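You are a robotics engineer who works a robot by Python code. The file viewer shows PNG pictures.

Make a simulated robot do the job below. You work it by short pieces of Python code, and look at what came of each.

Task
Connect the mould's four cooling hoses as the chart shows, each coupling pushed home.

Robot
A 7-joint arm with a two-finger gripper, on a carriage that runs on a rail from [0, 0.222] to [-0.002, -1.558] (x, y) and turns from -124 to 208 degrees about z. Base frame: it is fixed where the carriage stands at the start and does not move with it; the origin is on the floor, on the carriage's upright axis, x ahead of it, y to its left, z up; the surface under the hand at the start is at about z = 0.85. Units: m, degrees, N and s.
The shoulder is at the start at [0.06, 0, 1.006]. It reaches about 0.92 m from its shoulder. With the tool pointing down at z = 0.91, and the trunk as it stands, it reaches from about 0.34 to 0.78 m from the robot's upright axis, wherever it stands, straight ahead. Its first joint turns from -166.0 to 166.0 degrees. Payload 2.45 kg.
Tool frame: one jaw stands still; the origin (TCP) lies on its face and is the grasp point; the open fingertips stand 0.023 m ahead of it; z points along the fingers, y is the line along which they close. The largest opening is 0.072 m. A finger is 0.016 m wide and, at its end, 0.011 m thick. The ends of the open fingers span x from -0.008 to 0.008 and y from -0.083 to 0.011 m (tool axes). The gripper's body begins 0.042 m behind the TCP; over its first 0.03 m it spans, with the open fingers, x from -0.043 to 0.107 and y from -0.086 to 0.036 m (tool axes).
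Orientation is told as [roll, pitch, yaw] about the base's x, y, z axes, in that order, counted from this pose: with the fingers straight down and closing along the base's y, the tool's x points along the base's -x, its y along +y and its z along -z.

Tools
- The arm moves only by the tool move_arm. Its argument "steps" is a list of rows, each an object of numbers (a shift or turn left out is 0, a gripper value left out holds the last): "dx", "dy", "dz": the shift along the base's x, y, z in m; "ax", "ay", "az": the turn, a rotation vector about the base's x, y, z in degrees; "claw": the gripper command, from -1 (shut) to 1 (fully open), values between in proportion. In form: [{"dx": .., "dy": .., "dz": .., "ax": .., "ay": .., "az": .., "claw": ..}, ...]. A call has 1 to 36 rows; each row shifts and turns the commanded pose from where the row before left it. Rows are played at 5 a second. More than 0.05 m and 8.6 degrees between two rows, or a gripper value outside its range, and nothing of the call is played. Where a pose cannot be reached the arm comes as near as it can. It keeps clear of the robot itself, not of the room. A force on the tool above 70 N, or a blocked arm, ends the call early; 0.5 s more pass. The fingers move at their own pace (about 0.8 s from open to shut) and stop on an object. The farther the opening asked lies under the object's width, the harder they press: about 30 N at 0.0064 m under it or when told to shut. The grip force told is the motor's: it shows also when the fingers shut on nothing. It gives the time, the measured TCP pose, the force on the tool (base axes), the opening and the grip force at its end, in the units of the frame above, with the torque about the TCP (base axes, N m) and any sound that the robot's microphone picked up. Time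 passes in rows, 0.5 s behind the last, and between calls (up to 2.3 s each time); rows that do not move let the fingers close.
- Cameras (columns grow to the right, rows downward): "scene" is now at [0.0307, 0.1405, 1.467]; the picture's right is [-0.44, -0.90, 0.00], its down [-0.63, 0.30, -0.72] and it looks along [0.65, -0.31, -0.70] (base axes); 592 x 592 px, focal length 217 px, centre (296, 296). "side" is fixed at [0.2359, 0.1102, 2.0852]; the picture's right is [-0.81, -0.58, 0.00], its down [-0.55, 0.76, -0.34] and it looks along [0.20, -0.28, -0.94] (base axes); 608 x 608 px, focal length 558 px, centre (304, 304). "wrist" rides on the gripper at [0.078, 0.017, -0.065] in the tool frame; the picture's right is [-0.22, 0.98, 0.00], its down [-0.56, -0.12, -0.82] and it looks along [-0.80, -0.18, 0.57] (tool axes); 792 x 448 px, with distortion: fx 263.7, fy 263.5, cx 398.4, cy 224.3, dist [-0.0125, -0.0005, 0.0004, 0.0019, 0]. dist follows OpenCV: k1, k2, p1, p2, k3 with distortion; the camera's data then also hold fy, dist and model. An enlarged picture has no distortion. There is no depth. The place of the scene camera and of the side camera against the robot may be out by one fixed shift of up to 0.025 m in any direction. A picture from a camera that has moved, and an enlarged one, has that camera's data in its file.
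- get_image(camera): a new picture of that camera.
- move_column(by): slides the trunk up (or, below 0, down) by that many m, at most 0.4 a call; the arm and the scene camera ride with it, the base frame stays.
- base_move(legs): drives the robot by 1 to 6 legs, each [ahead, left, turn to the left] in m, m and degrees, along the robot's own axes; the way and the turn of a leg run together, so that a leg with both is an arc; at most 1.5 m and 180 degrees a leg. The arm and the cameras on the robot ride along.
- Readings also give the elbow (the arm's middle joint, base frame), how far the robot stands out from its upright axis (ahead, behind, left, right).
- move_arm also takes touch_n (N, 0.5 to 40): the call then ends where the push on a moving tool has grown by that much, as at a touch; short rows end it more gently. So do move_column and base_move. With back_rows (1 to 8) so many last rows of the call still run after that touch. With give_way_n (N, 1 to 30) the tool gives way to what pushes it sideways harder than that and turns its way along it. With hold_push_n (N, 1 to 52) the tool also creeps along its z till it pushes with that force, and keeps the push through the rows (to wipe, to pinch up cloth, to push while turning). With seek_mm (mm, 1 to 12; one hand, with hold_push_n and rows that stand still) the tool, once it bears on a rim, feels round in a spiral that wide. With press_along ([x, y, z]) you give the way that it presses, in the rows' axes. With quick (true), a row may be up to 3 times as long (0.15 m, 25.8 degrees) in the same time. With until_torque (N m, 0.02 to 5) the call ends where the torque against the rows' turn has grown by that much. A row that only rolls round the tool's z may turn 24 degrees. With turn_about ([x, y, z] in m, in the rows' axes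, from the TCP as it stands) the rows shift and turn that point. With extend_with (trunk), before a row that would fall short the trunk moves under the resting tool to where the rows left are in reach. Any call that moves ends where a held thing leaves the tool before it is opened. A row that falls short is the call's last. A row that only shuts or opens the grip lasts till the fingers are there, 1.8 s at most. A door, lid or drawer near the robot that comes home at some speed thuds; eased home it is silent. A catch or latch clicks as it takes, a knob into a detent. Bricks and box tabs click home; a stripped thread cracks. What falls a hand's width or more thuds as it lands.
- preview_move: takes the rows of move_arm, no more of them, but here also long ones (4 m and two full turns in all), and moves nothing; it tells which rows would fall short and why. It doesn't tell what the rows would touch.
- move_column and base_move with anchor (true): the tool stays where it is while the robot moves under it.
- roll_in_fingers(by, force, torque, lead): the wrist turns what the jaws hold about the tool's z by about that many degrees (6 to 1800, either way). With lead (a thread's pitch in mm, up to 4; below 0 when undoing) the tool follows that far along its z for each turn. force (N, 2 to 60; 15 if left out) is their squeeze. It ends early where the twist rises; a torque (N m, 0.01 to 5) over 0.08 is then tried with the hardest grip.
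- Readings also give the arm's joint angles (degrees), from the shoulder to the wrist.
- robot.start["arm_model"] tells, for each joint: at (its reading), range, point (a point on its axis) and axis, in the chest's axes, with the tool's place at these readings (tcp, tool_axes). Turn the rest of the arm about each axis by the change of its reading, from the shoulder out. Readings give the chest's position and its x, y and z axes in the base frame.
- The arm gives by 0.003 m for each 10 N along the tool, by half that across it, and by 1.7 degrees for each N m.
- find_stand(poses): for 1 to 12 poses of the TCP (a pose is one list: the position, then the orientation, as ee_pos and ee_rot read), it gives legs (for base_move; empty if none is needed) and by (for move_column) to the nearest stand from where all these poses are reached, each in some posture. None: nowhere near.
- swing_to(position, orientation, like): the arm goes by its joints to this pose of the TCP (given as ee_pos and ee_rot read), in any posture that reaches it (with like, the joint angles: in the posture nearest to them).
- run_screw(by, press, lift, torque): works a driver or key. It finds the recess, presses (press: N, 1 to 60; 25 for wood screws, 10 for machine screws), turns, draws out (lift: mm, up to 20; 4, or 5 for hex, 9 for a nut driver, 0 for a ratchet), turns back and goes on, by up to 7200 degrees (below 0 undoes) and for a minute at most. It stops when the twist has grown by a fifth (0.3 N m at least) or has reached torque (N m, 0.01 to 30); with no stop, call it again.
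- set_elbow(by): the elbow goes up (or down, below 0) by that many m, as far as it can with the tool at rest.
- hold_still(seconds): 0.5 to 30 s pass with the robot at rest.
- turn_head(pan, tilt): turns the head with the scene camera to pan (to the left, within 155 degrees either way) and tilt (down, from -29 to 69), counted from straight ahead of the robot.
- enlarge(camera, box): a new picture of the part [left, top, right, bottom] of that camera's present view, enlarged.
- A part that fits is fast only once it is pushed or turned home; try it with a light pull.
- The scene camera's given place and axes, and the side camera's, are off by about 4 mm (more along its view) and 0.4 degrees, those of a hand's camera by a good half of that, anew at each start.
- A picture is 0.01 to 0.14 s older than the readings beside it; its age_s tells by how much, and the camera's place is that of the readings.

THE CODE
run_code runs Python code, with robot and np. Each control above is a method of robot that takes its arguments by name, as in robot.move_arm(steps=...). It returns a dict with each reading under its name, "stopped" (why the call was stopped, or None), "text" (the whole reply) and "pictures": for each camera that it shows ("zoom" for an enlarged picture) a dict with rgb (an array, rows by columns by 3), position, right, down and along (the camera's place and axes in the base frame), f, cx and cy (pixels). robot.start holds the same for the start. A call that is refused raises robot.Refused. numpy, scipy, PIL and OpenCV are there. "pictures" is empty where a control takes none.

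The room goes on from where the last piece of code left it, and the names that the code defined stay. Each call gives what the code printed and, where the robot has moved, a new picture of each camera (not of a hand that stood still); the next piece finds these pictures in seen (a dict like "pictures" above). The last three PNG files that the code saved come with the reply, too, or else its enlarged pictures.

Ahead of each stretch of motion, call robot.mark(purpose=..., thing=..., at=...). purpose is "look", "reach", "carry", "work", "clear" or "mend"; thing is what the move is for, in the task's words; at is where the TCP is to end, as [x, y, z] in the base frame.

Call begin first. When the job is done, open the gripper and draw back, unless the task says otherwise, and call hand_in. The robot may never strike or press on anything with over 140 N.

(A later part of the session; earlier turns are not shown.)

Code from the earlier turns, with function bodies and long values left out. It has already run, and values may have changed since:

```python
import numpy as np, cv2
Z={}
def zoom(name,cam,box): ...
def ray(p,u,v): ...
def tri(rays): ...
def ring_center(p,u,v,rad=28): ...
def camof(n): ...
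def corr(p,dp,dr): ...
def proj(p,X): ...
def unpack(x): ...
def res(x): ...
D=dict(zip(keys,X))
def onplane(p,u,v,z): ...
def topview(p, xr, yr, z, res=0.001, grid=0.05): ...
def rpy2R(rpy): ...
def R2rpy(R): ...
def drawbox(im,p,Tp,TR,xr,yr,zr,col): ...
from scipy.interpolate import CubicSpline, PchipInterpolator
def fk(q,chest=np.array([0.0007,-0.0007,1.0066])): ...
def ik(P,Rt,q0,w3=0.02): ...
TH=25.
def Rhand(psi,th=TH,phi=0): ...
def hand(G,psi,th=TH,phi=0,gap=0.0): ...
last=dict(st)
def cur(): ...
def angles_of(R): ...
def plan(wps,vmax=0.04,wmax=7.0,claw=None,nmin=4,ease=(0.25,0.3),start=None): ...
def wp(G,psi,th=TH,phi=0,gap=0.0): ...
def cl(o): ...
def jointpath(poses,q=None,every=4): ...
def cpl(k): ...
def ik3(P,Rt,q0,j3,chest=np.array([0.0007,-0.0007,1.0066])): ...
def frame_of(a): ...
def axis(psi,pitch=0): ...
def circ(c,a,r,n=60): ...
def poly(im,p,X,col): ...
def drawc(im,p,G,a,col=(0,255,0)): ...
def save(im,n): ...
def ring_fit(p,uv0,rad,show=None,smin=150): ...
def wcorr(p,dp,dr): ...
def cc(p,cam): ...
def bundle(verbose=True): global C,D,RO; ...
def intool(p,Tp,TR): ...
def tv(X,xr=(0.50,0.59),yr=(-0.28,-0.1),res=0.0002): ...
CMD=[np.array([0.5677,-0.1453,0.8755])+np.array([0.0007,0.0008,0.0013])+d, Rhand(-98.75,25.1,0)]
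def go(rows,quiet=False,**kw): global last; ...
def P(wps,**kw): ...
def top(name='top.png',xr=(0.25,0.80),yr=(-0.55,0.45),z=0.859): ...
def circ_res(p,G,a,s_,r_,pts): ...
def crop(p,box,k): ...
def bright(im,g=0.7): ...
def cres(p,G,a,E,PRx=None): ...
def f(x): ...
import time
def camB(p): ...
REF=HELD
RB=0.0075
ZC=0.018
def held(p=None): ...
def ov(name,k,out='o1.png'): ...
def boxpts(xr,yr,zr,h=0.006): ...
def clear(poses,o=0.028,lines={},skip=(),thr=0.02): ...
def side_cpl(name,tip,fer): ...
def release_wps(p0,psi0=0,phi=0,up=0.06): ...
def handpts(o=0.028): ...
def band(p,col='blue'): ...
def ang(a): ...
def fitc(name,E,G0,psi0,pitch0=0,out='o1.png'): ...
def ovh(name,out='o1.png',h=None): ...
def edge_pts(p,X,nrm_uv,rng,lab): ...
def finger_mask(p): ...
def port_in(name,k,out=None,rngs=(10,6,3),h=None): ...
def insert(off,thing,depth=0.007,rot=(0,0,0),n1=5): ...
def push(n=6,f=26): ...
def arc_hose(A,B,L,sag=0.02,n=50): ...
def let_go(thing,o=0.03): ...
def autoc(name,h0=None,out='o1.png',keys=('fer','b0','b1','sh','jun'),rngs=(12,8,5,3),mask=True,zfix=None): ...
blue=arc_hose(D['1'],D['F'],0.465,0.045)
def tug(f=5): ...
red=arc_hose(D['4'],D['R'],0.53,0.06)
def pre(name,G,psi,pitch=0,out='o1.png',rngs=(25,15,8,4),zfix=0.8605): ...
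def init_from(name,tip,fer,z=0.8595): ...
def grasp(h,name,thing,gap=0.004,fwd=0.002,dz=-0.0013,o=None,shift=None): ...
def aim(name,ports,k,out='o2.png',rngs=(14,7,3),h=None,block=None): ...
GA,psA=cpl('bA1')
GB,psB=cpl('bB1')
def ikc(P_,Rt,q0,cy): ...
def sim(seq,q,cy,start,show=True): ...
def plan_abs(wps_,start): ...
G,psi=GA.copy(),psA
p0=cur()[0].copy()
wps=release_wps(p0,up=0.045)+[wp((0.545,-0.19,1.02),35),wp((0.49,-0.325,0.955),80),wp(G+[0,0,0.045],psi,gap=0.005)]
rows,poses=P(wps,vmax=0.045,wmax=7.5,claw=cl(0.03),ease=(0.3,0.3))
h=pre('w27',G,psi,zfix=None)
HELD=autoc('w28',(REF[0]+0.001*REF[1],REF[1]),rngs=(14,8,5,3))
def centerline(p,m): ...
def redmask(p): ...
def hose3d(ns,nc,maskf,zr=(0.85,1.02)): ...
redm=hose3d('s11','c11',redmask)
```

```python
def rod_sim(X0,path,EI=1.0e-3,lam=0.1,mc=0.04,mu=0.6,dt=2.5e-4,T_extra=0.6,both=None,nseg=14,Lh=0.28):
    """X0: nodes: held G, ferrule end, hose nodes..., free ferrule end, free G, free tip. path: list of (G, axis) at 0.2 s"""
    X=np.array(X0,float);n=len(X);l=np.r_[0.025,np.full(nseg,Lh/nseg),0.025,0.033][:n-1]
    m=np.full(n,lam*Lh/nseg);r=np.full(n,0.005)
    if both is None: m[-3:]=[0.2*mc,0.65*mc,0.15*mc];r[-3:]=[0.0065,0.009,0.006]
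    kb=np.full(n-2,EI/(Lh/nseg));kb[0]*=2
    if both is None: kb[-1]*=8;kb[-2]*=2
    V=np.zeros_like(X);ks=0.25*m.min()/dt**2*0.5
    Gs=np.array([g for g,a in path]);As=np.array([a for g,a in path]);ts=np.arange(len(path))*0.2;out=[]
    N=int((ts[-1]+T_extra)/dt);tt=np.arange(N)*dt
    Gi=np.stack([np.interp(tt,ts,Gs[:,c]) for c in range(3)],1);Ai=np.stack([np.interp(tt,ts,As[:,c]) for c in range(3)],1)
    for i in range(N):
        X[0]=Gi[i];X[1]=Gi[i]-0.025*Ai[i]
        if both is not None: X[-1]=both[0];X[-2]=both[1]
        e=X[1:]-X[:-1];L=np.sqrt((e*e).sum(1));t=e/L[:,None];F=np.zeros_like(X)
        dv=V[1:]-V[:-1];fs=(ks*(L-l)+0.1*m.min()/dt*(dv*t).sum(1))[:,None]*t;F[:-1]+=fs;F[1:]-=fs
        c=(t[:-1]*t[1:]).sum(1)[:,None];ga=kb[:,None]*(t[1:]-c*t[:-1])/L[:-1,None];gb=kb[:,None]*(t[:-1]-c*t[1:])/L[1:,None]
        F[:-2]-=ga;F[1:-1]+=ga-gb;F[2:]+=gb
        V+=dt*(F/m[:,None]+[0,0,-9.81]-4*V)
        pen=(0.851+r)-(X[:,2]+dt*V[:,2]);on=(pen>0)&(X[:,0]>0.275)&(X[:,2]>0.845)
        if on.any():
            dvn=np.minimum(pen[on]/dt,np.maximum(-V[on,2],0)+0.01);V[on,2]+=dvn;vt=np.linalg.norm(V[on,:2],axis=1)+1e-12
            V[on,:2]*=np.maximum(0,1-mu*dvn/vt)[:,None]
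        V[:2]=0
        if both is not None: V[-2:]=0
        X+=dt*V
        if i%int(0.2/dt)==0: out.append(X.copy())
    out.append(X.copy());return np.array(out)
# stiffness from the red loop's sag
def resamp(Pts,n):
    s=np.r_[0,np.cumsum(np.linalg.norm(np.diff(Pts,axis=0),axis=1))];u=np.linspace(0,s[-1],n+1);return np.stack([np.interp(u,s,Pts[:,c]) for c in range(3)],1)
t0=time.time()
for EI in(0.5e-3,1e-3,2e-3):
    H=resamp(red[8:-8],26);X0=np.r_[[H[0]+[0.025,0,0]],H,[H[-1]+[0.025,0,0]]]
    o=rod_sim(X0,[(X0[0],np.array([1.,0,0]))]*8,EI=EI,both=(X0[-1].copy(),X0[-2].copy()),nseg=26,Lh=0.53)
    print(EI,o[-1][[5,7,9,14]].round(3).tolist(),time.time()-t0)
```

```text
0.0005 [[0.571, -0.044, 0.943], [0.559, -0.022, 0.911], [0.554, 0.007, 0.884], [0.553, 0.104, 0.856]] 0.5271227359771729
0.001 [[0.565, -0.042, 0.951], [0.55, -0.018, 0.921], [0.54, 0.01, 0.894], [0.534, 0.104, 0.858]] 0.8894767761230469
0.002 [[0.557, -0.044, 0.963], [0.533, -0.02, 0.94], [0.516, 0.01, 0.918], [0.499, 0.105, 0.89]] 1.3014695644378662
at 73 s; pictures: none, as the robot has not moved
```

```python
for EI in(3e-3,4e-3,6e-3):
    H=resamp(red[8:-8],26);X0=np.r_[[H[0]+[0.025,0,0]],H,[H[-1]+[0.025,0,0]]]
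    o=rod_sim(X0,[(X0[0],np.array([1.,0,0]))]*8,EI=EI,both=(X0[-1].copy(),X0[-2].copy()),nseg=26,Lh=0.53,dt=1.5e-4)
    print(EI,o[-1][[5,6,7,8,9,14]].round(3).tolist())
def nodes_from(G0,psi0,mid,Gend,psie):
    a0=axis(psi0);ae=axis(psie);f0=np.array(G0)-0.025*a0;fe=np.array(Gend)-0.025*ae
    H=resamp(CubicSpline([0,1,2],[f0,mid,fe],bc_type=((1,-0.14*a0),(1,0.14*ae)))(np.linspace(0,2,100)),14)
    return np.r_[[G0],H,[Gend],[np.array(Gend)+0.033*ae]]
XA=nodes_from((0.481,-0.358,0.86),93.6,(0.465,-0.51,0.856),(0.5025,-0.68,0.86),-86)
def path_of(poses,start=None):
    ps=([start] if start is not None else [(CMD[0],CMD[1])])+list(poses)
    return [(p_+R_@np.array([0,-RB,ZC]),R_@np.array([-np.cos(np.radians(TH)),0,np.sin(np.radians(TH))])) for p_,R_ in ps]
def draw_sim(os_,name='o1.png'):
    ims=[]
    for o in os_:
        im=np.full((620,620,3),235,np.uint8);f=lambda X:np.stack([(0.2-X[...,1])*620,(0.75-X[...,0])*620],-1).astype(np.int32);g=lambda X:np.stack([(0.2-X[...,1])*620,610-(X[...,2]-0.85)*620],-1).astype(np.int32)
        cv2.line(im,tuple(f(np.array([0.275,0.2]))),tuple(f(np.array([0.275,-0.8]))),(0,0,0),1);cv2.rectangle(im,tuple(f(np.array([0.67,0.07]))),tuple(f(np.array([0.75,-0.2]))),(90,90,90),-1)
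        cv2.polylines(im,[f(red)],False,(255,0,0),2);cv2.polylines(im,[f(blue)],False,(0,0,255),2)
        for i,X in enumerate(o):
            if i%2==0 or i==len(o)-1:
                c=(0,0,0) if i==len(o)-1 else (0,int(200*i/len(o)),200);cv2.polylines(im,[f(X)],False,c,2 if i==len(o)-1 else 1);cv2.polylines(im,[g(X)],False,c,1)
        ims.append(im)
    save(np.hstack(ims),name)
PHI=50
endA=[wp((0.575,-0.082,0.935),0,25,PHI-5),wp((0.622,-0.0656,0.9155),-0.2,25,PHI)]
cands=[[wp((0.482,-0.33,0.905),88),wp((0.50,-0.17,0.96),40,25,15)]+endA,
 [wp((0.478,-0.33,0.92),86),wp((0.46,-0.16,1.03),30),wp((0.49,-0.075,1.03),-5,25,10)]+endA,
 [wp((0.478,-0.33,0.93),86),wp((0.47,-0.18,1.08),35),wp((0.50,-0.085,1.09),0,25,10)]+endA]
for mc in(0.03,0.07):
    os_=[]
    for w in cands:
        rows,poses=P(w,vmax=0.032,wmax=6.5,ease=(0.2,0.3))
        o=rod_sim(XA,path_of(poses),EI=4e-3,mc=mc,dt=1.5e-4);os_.append(o);print(mc,len(rows),'tail',o[-1][-2].round(3),np.round(ang((o[-1][-1]-o[-1][-2])/0.033),0),'minx',o[:,:,0].min().round(3))
    draw_sim(os_,f'o{1+(mc>0.05)}.png')
```

```text
0.003 [[0.553, -0.045, 0.97], [0.539, -0.034, 0.961], [0.526, -0.021, 0.952], [0.514, -0.007, 0.943], [0.505, 0.009, 0.935], [0.484, 0.105, 0.912]]
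0.004 [[0.552, -0.045, 0.974], [0.536, -0.034, 0.967], [0.522, -0.021, 0.96], [0.51, -0.007, 0.952], [0.499, 0.009, 0.946], [0.476, 0.105, 0.927]]
0.006 [[0.551, -0.045, 0.98], [0.534, -0.035, 0.974], [0.519, -0.022, 0.969], [0.506, -0.007, 0.964], [0.495, 0.009, 0.959], [0.469, 0.105, 0.946]]
0.03 24 tail [ 0.385 -0.257  0.86 ] [-120.   -5.] minx 0.368
0.03 30 tail [ 0.34  -0.205  0.86 ] [-139.   -5.] minx 0.292
0.03 30 tail [ 0.319 -0.168  0.86 ] [-151.   -5.] minx 0.254
0.07 24 tail [ 0.43  -0.292  0.86 ] [-108.   -5.] minx 0.42
0.07 30 tail [ 0.373 -0.25   0.86 ] [-127.   -5.] minx 0.349
0.07 30 tail [ 0.359 -0.224  0.86 ] [-127.   -5.] minx 0.339
at 73 s; pictures: o1.png, o2.png
```

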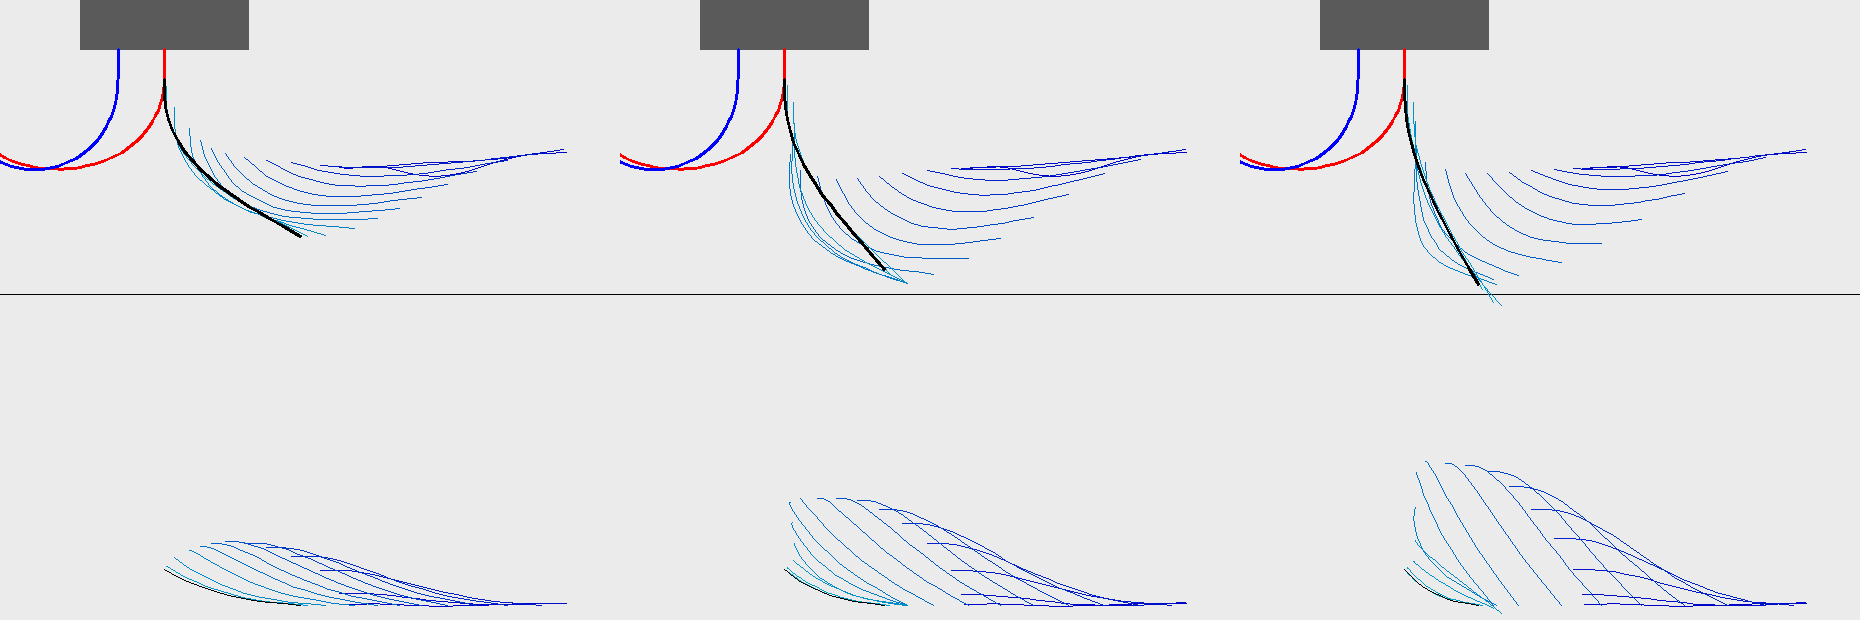

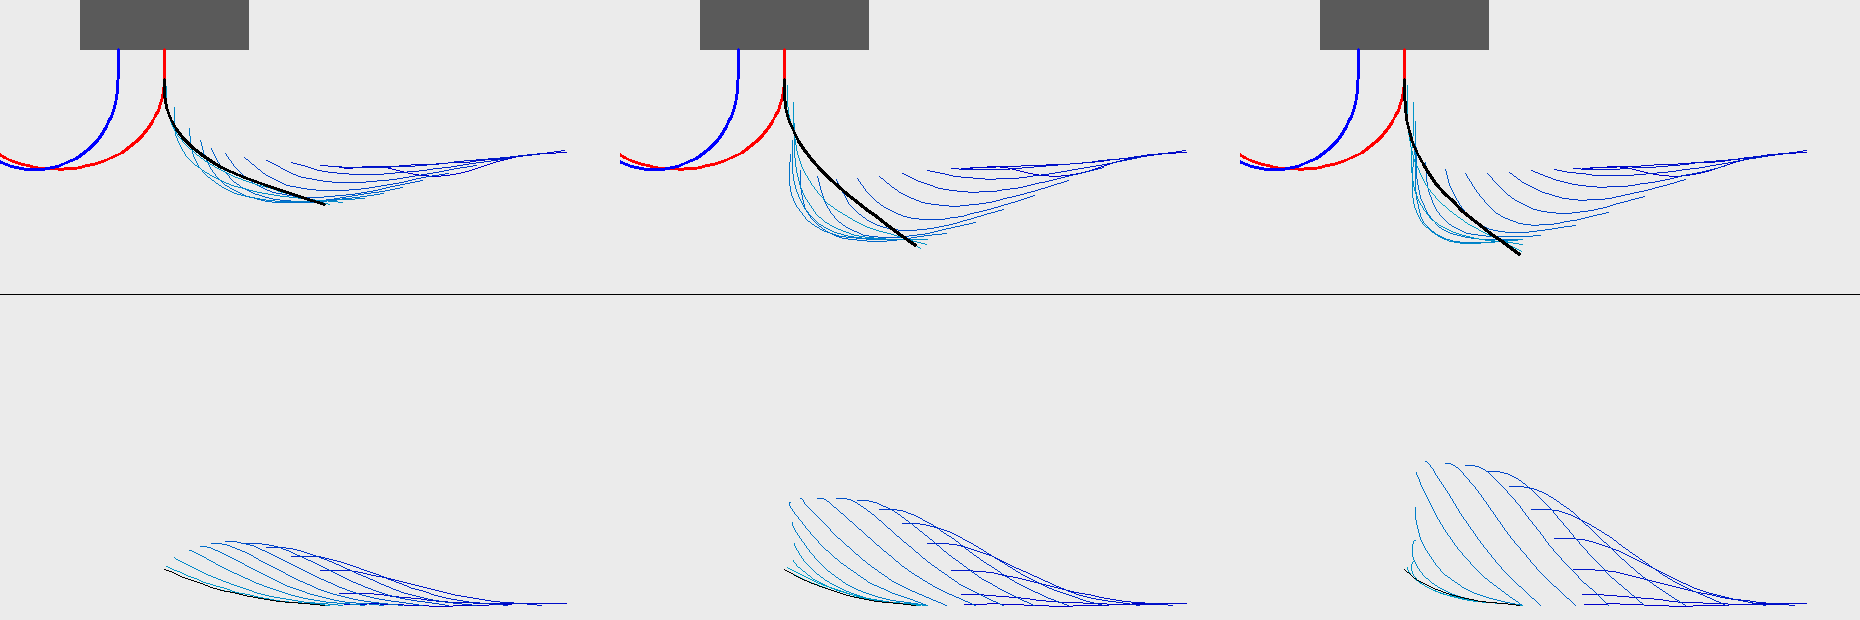

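```python
def gripM(o,EI):
    e1=o[:,1]-o[:,0];e2=o[:,2]-o[:,1];t1=e1/np.linalg.norm(e1,axis=1)[:,None];t2=e2/np.linalg.norm(e2,axis=1)[:,None]
    return np.linalg.norm(np.cross(t1,t2),axis=1).max()*2*EI/0.02
cands=[[wp((0.48,-0.33,0.93),86),wp((0.49,-0.18,1.09),30,30,15),wp((0.53,-0.075,1.13),-12,30,35),wp((0.565,-0.105,1.0),-10,25,PHI),wp((0.59,-0.088,0.935),-4,25,PHI),endA[1]],
[wp((0.48,-0.33,0.93),86),wp((0.49,-0.17,1.06),25,25,15),wp((0.53,-0.04,1.08),-25,25,35),wp((0.565,-0.10,0.99),-15,25,PHI),wp((0.59,-0.088,0.935),-4,25,PHI),endA[1]],
[wp((0.48,-0.33,0.94),86),wp((0.49,-0.21,1.12),35,28,20),wp((0.53,-0.11,1.16),-12,28,40),wp((0.565,-0.11,1.01),-12,25,PHI),wp((0.59,-0.088,0.935),-4,25,PHI),endA[1]]]
redm2=np.r_[np.linspace(D['4'],D['4']-[0.043,0,0],8),resamp(np.array([[0.628,-0.0657,0.991],[0.6,-0.059,0.988],[0.5734,-0.0465,0.982],[0.548,-0.029,0.967],[0.527,-0.007,0.952],[0.512,0.014,0.941],[0.494,0.047,0.925],[0.48,0.1,0.905]]),40)]
for mc in(0.03,0.06):
    os_=[]
    for w in cands:
        rows,poses=P(w,vmax=0.036,wmax=7,ease=(0.15,0.3))
        o=rod_sim(XA,path_of(poses),EI=3.2e-3,mc=mc,dt=1.5e-4);os_.append(o);print(mc,len(rows),'tail',o[-1][-2].round(3),np.round(ang((o[-1][-1]-o[-1][-2])/0.033),0),'minx',o[:,:,0].min().round(3),'M',gripM(o,3.2e-3).round(3))
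        if mc<0.05: clear(poses,0.017,{'red':(redm2,0.0065),'blue':(blue,0.005)})
    draw_sim(os_,f'o{1+(mc>0.05)}.png')
```

```text
0.03 30 tail [ 0.3   -0.104  0.86 ] [-169.   -7.] minx 0.248 M 0.05
{('body', 'red'): (0.0194, 29), ('ffix', 'table'): (0.0063, 0), ('fmov', 'table'): (0.0063, 0)}
0.03 31 tail [ 0.303 -0.117  0.86 ] [-166.   -7.] minx 0.24 M 0.05
{('body', 'red'): (0.0194, 30), ('ffix', 'table'): (0.0061, 0), ('fmov', 'table'): (0.0061, 0)}
0.03 31 tail [ 0.298 -0.051  0.86 ] [175.  -7.] minx 0.266 M 0.056
{('body', 'red'): (0.0194, 30), ('ffix', 'table'): (0.0062, 0), ('fmov', 'table'): (0.0062, 0)}
0.06 30 tail [ 0.319 -0.169  0.86 ] [-152.   -5.] minx 0.287 M 0.061
0.06 31 tail [ 0.321 -0.174  0.86 ] [-151.   -5.] minx 0.289 M 0.064
0.06 31 tail [ 0.301 -0.106  0.86 ] [-169.   -6.] minx 0.268 M 0.068
at 73 s; pictures: o1.png, o2.png
```

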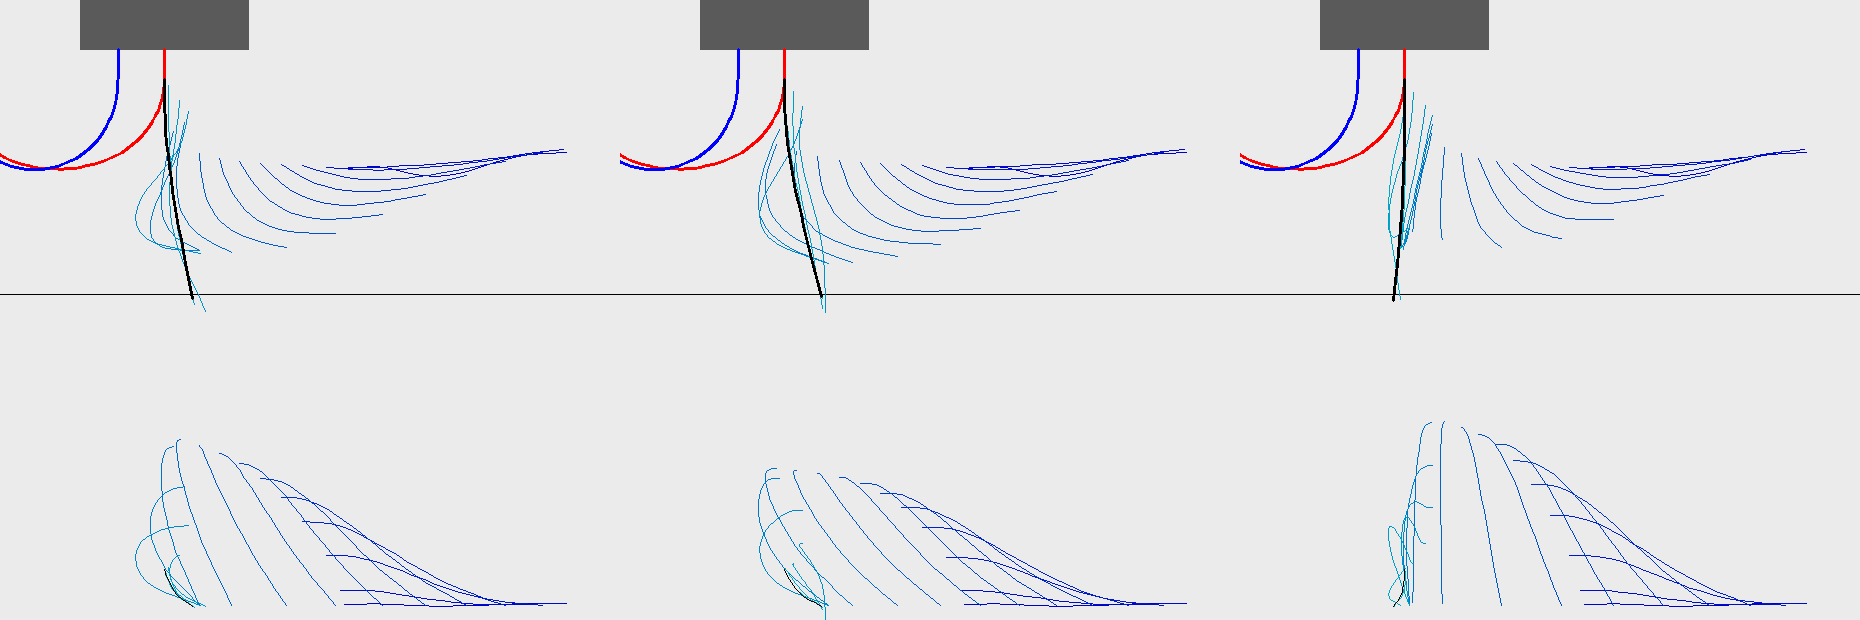

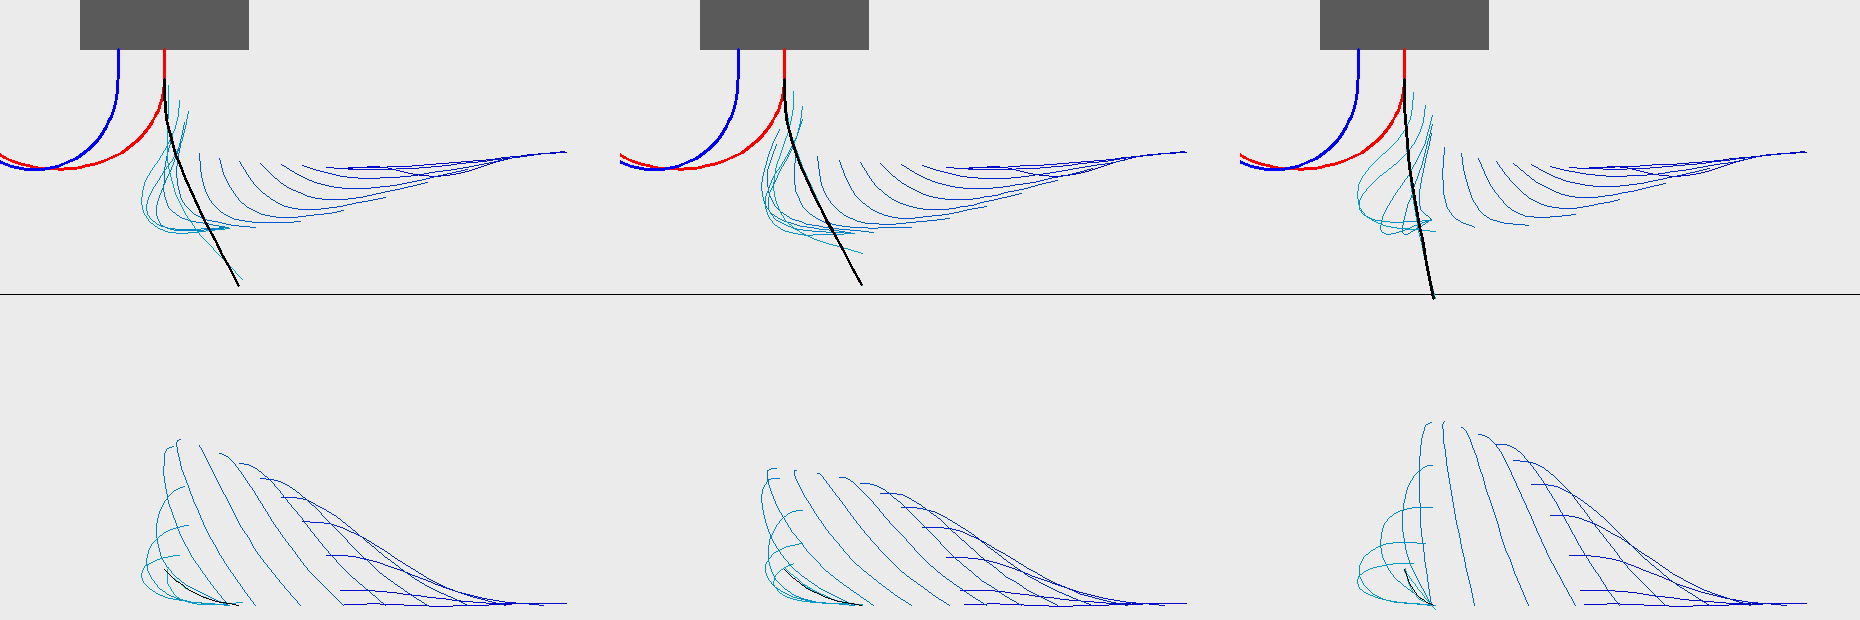

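```python
w=[wp((0.48,-0.33,0.94),86),wp((0.495,-0.21,1.12),35,28,20),wp((0.54,-0.105,1.16),-12,28,40),wp((0.575,-0.108,1.01),-10,25,PHI),wp((0.595,-0.088,0.935),-4,25,PHI),endA[1]]
rows,poses=P(w,vmax=0.034,wmax=7,ease=(0.15,0.33))
print(len(rows));jointpath(poses);clear(poses,0.017,{'red':(redm2,0.0065),'blue':(blue,0.005)},thr=0.03)
pv=robot.preview_move(steps=rows)['text'];print(pv)
if 'every row is in reach' in pv:
    robot.mark(purpose='carry',thing='first black hose coupling to port 3',at=hand((0.653,-0.0656,0.916),0,25,PHI)[0].tolist())
    r=go(rows)
    p=zoom('w29','wrist',[330,120,450,230]);HELD=autoc('w29',HELD,rngs=(10,6,4,3))
    top()
```

```text
32
0 [ 0.471 -0.363  0.881] [  73.   61.   50.   82.  -48.   83. -141.] 0.0
4 [ 0.473 -0.326  0.979] [  72.   46.   46.   87.  -33.   82. -135.] 0.0
8 [ 0.479 -0.265  1.085] [  67.   32.   39.   88.  -18.   89. -115.] 0.0
12 [ 0.489 -0.206  1.141] [ 61.  22.  31.  92.  -2.  89. -91.] 0.0
16 [ 0.506 -0.147  1.165] [ 53.  13.  24. 101.  18.  75. -65.] 0.0
20 [ 0.543 -0.11   1.145] [ 46.  14.  22. 107.  39.  61. -53.] 0.0
24 [ 0.568 -0.114  1.018] [ 45.  30.  22. 111.  50.  55. -70.] 0.0
28 [ 0.598 -0.086  0.94 ] [ 39.  42.  21. 106.  51.  53. -77.] 0.0
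31 [ 0.614 -0.073  0.932] [ 36.  44.  19. 103.  50.  54. -76.] 0.0
{('body', 'red'): (0.0194, 31), ('ffix', 'table'): (0.0057, 0), ('ffix', 'red'): (0.0246, 25), ('fmov', 'table'): (0.0057, 0)}
every row is in reach
time_s: 80.0
ee_pos: [0.6145, -0.0727, 0.9324]
ee_rot: [52.7, -15.7, -19.9]
wrist_force: [-0.6, 0.4, -0.9]
moment: [0.0, 0.02, -0.01]
opening: 0.0165
gripper_force: 30.0
joint angles: [56.1, 55.1, 52.3, 102.8, 19.3, 33.4, -43.5]
joints allow a turn about the tool's z of: [260.0, -190.0]
stopped: None | meas-cmd [0.0002 0.0006 0.0007] [-0.02  0.07 -0.06]
w29 med 0.48 n 102 G [ 0.623  -0.0664  0.9167] | vs reference: world [ 0.0001 -0.      0.0001] along 0.0001 ang [ 0.23 -0.12]
at 80 s; pictures: scene, wrist, side, w29.png, o1.png, top.png
```

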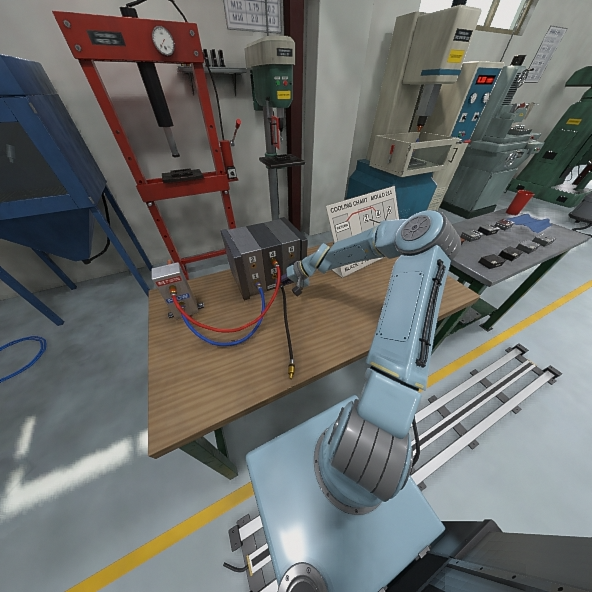

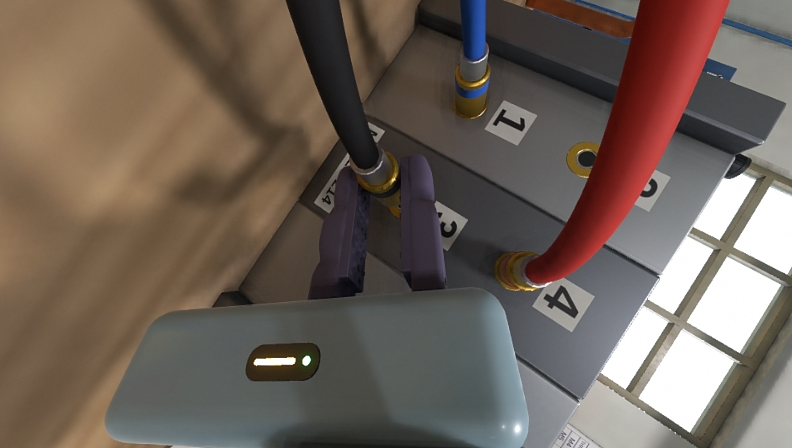

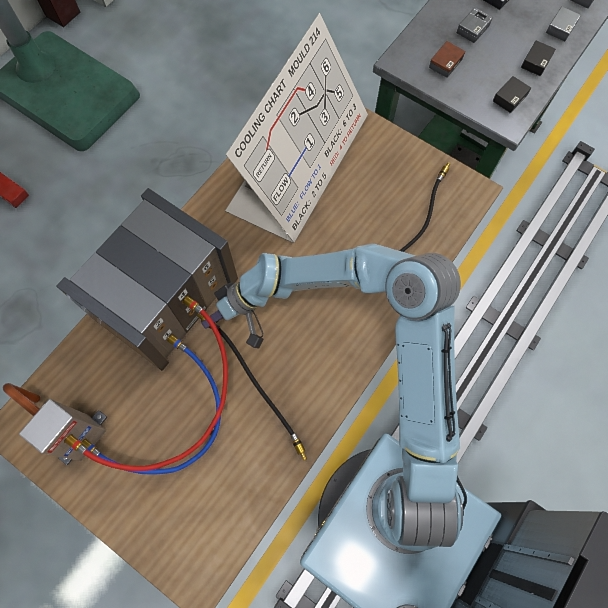

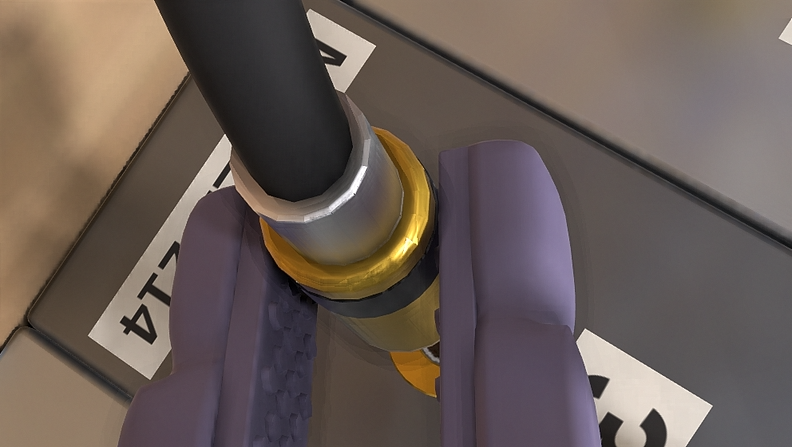

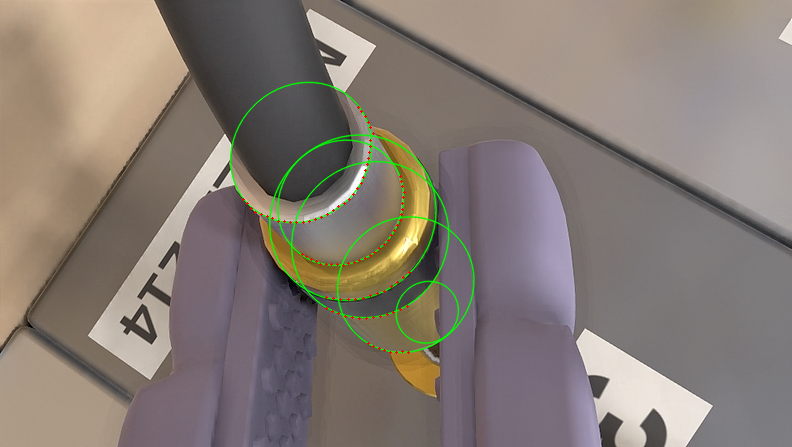

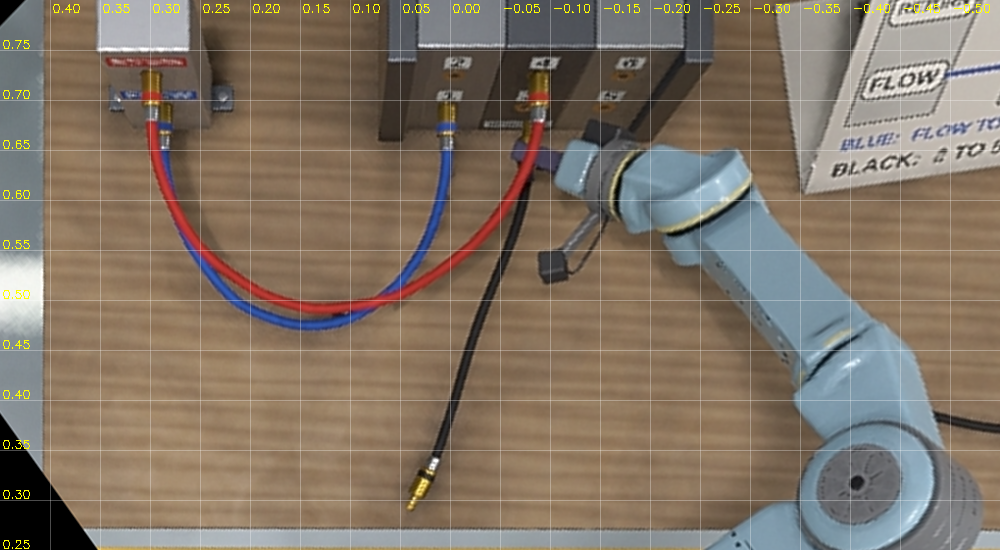

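```python
off1,an=port_in('w29','3','o1.png',rngs=(14,7,3))
p=zoom('w30','wrist',[360,90,620,300])
off,an=aim('w30','1234','3',rngs=(8,5,3))
```

```text
3 n 8 med 0.06 seen-model [ 0.      0.0006 -0.0001] port-tip [ 0.0148  0.0014 -0.0003] heading,pitch [ 0.   -0.16]
cam corr [ 0.0002 -0.0007  0.    ] [ 0.02 -0.02 -0.01] {'1': 31, '2': 30, '3': 4, '4': 33} med 0.05 
port-tip [ 0.0146  0.0014 -0.0003] heading,pitch [-0.   -0.14]
at 80 s; pictures: o1.png, w30.png, o2.png
```

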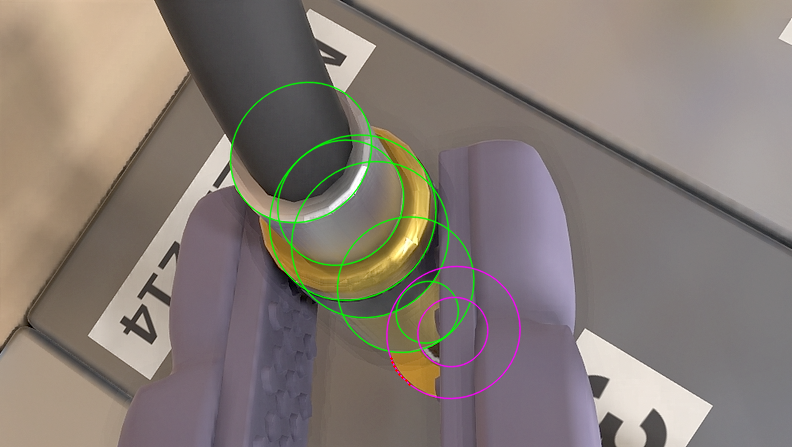

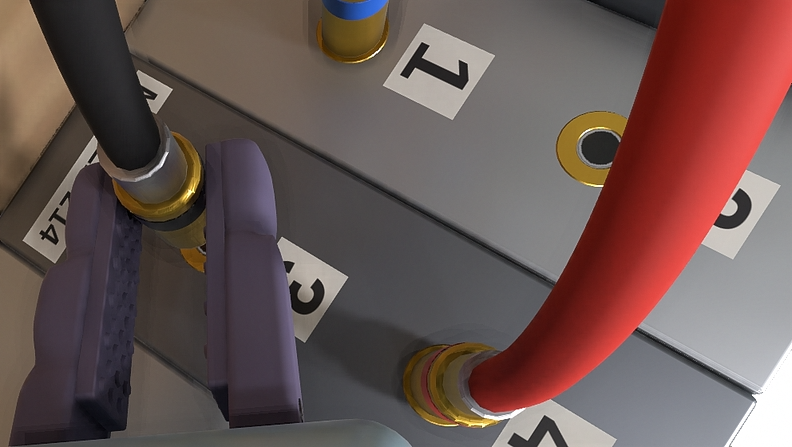

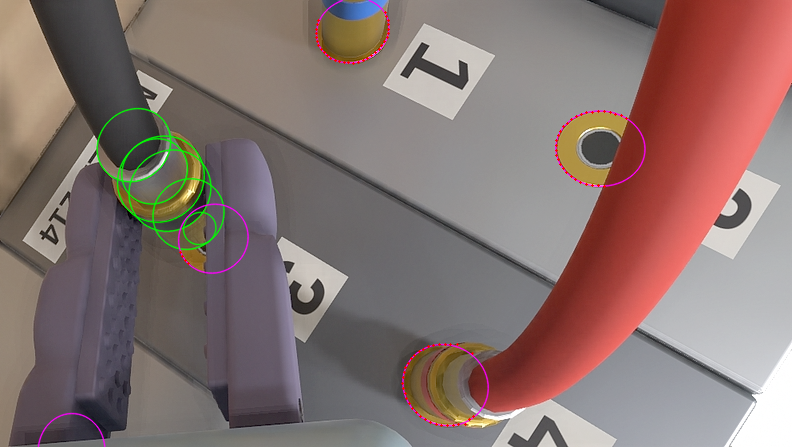

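```python
dep,r=insert(off,'push black coupling home in port 3',depth=0.009,n1=3)
if dep>0.0045:
    r=push()
    if 'snap' in r['text']: r=tug()
p=zoom('w31','wrist',[330,120,450,230]);top()
```

```text
time_s: 81.8
ee_pos: [0.638, -0.0703, 0.9318]
ee_rot: [52.6, -15.7, -19.8]
wrist_force: [-4.7, -0.1, -0.4]
moment: [0.04, 0.04, 0.0]
opening: 0.0165
gripper_force: 29.8
joint angles: [53.0, 56.0, 50.6, 98.3, 18.1, 35.7, -42.4]
joints allow a turn about the tool's z of: [260.0, -190.0]
stopped: None | meas-cmd [0.0001 0.0015 0.0004] [-0.11  0.11  0.02]
depth now 0.00893778255041311
time_s: 83.2
ee_pos: [0.6466, -0.0716, 0.9322]
ee_rot: [52.6, -15.3, -19.8]
wrist_force: [-12.3, -0.6, 0.6]
mean force: [-13.06, -0.96, 1.46]
moment: [-0.04, 0.16, 0.07]
opening: 0.0165
gripper_force: 29.8
joint angles: [51.6, 56.3, 49.6, 96.0, 17.3, 37.2, -41.8]
joints allow a turn about the tool's z of: [260.0, -190.0]
heard: snap
stopped: None | meas-cmd [0. 0. 0.] [0. 0. 0.]
advance [ 0.0086 -0.0013  0.0004]
time_s: 83.9
ee_pos: [0.6464, -0.0713, 0.9319]
ee_rot: [52.8, -16.2, -20.1]
wrist_force: [4.9, -0.1, -0.8]
moment: [-0.01, -0.06, -0.1]
opening: 0.0165
gripper_force: 30.0
joint angles: [52.2, 56.4, 50.3, 96.9, 18.0, 35.8, -42.2]
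joints allow a turn about the tool's z of: [260.0, -190.0]
stopped: None | meas-cmd [ 0.0065  0.0003 -0.0003] [-0.13 -0.91 -0.25]
moved [-0.0002  0.0003 -0.0003]
at 84 s; pictures: scene, wrist, side, w31.png, top.png
```

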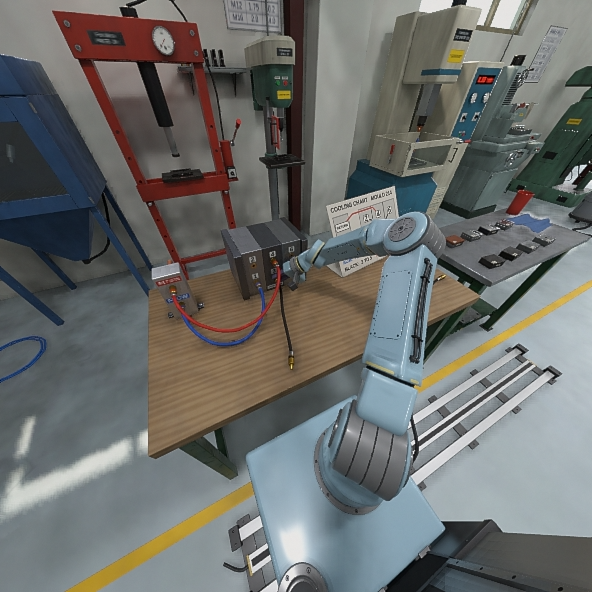

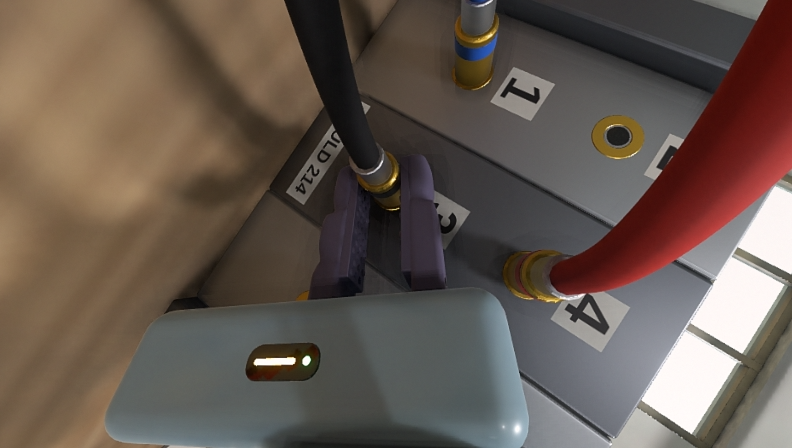

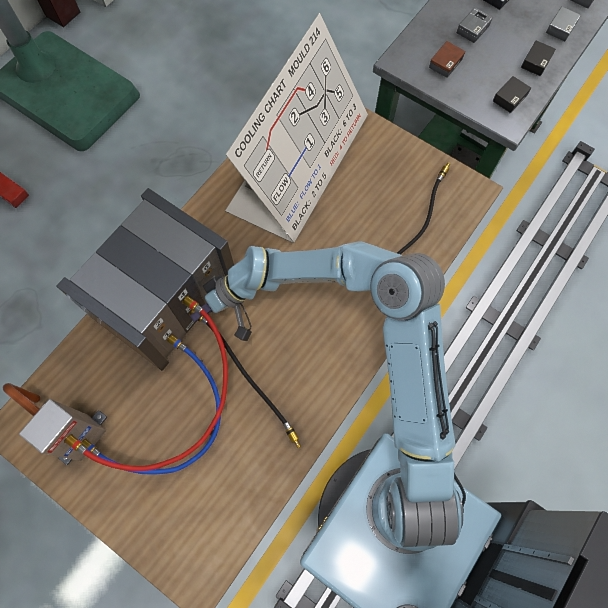

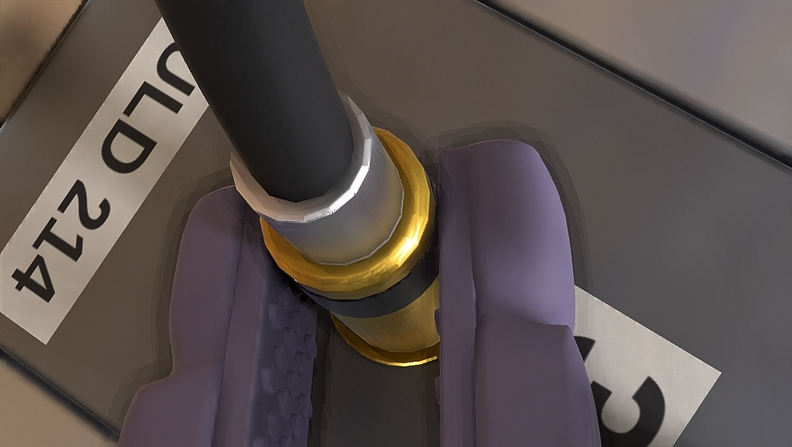

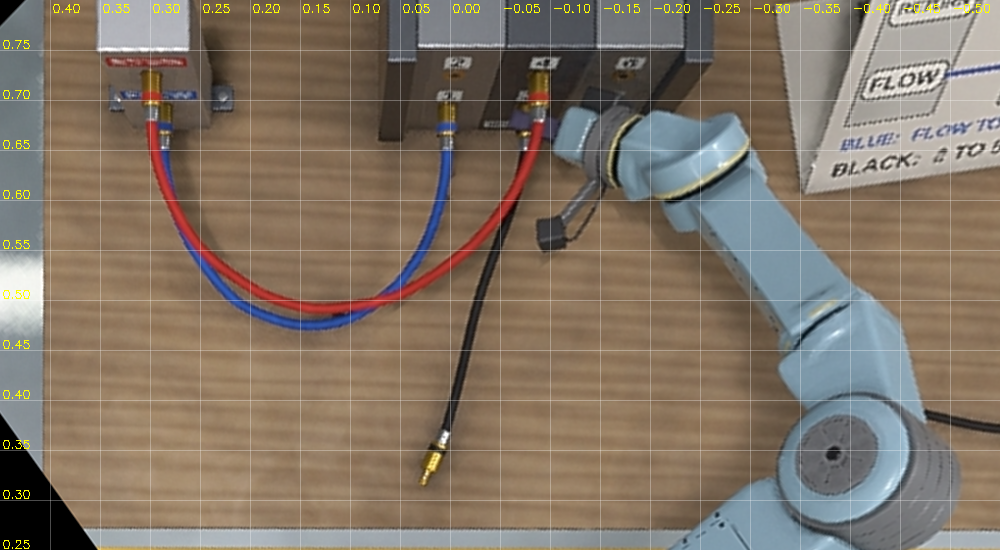

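```python
G,psi=GB.copy(),psB
p0=cur()[0].copy()
wps=release_wps(p0,0,PHI,up=0.05)+[wp((0.52,-0.21,0.975),28,25,28),wp((0.41,-0.365,0.955),80,25,3),wp(G+[0,0,0.045],psi,gap=0.005)]
rows,poses=plan(wps,vmax=0.045,wmax=7.5,claw=cl(0.03),ease=(0.3,0.3),start=(p0,Rhand(-0.2,25,PHI)))
print(len(rows));jointpath(poses);clear(poses,0.03,{'red':(redm2,0.005)})
print(robot.preview_move(steps=rows+[dict(dz=-0.045)])['text'])
p=zoom('s12','side',[330,200,432,302])
```

```text
21
0 [ 0.644 -0.074  0.936] [ 52.  56.  50.  97.  18.  37. -43.] 0.0
4 [ 0.583 -0.149  0.981] [ 61.  47.  47.  98.  10.  54. -53.] 0.0
8 [ 0.51  -0.219  0.993] [ 66.  41.  43.  97.  -9.  70. -77.] 0.0
12 [ 0.451 -0.297  0.987] [  73.   41.   42.   95.  -23.   77. -108.] 0.0
16 [ 0.4   -0.374  0.971] [  79.   45.   41.   89.  -34.   85. -143.] 0.0
20 [ 0.375 -0.416  0.92 ] [  78.   51.   37.   85.  -38.   86. -161.] 0.0
{('body', 'red'): (0.0145, 0), ('box', 'mould'): (0.0106, 0), ('box', 'epr'): (0.0199, 2), ('ffix', 'mould'): (0.0093, 0), ('fmov', 'mould'): (0.0094, 0), ('wrist', 'epr'): (0.0131, 0)}
every row is in reach
at 84 s; pictures: scene, wrist, side, s12.png
```

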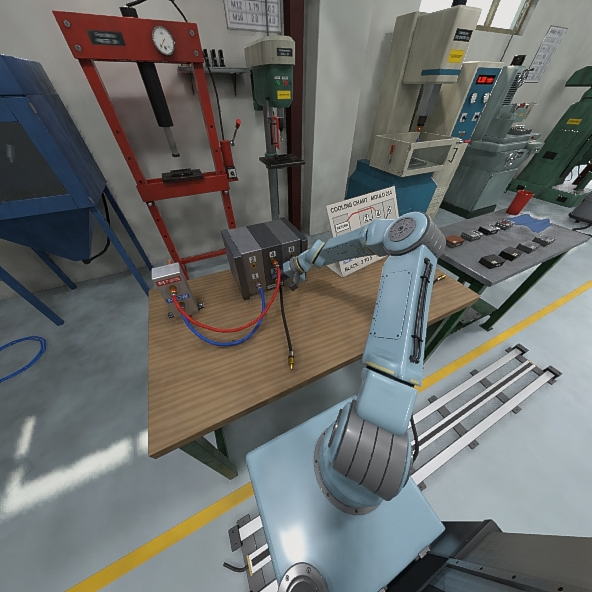

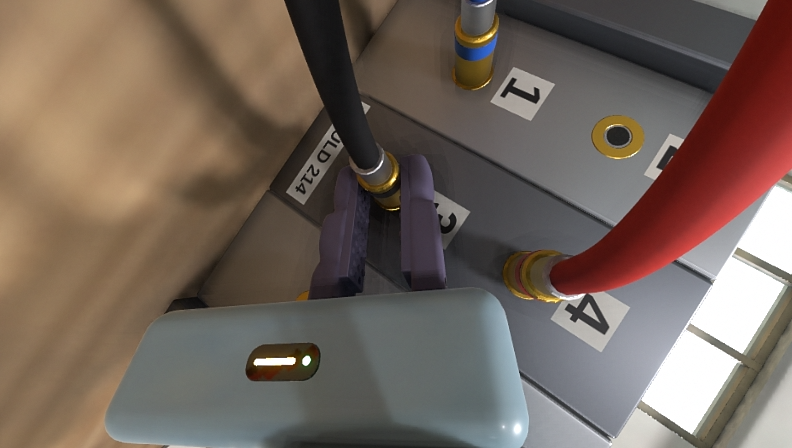

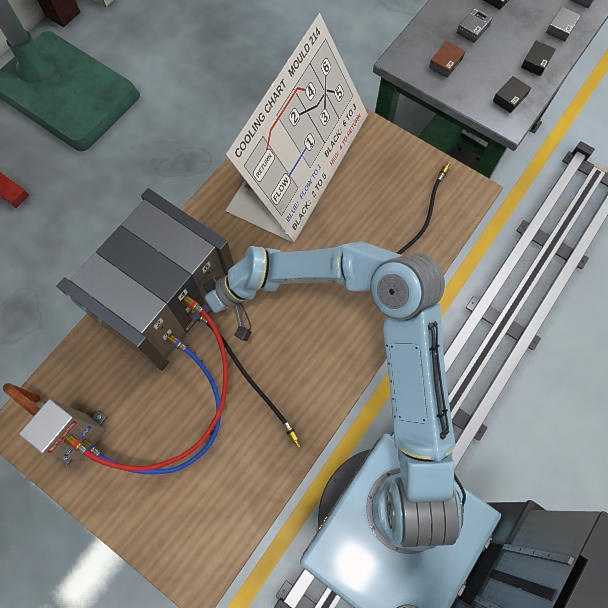

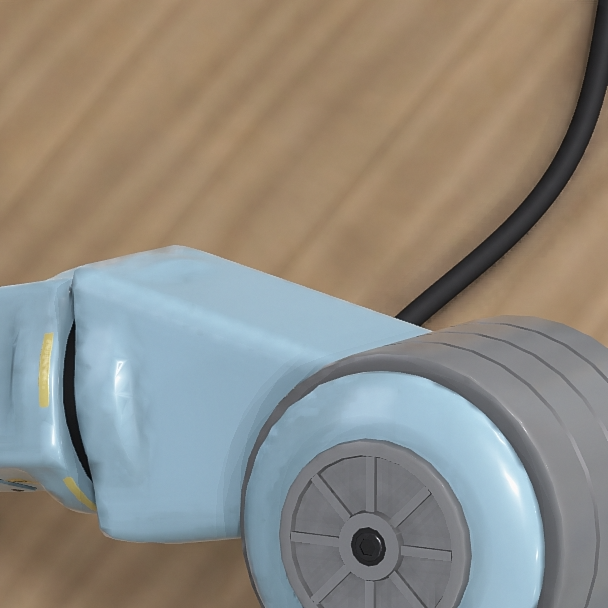

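```python
let_go('black coupling in port 3')
CMD[1]=Rhand(-0.2,25,PHI)
rows,poses=P(wps,vmax=0.045,wmax=7.5,claw=cl(0.03),ease=(0.3,0.3))
robot.mark(purpose='reach',thing='second black hose coupling',at=hand(G,psi)[0].tolist())
r=go(rows)
p=zoom('w32','wrist',[290,10,450,170]);h=pre('w32',G,psi,zfix=None)
top()
```

```text
time_s: 84.6
ee_pos: [0.644, -0.0713, 0.9328]
ee_rot: [52.8, -16.2, -20.1]
wrist_force: [-0.5, 0.4, -0.1]
moment: [0.04, -0.04, 0.04]
opening: 0.0296
gripper_force: 0.1
joint angles: [52.3, 56.3, 50.4, 97.1, 18.1, 35.5, -42.2]
joints allow a turn about the tool's z of: [260.0, -190.0]
stopped: None | meas-cmd [-0.0024  0.      0.0009] [0. 0. 0.]
time_s: 89.2
ee_pos: [0.3744, -0.4165, 0.9179]
ee_rot: [0.0, -25.2, 94.0]
wrist_force: [0.1, 0.1, 0.3]
moment: [0.02, -0.02, 0.01]
opening: 0.0296
gripper_force: 0.0
joint angles: [86.0, 56.9, 52.6, 84.9, -52.3, 90.5, -152.1]
joints allow a turn about the tool's z of: [360.0, -20.0]
stopped: None | meas-cmd [-0.0008 -0.     -0.0024] [0.2  0.01 0.07]
w32 med 0.5 n 162 G [ 0.3863 -0.4097  0.8623] | vs reference: world [ 0.0052  0.0015 -0.0421] along 0.001 ang [-0.45 -0.74]
at 89 s; pictures: scene, wrist, side, w32.png, o1.png, top.png
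```

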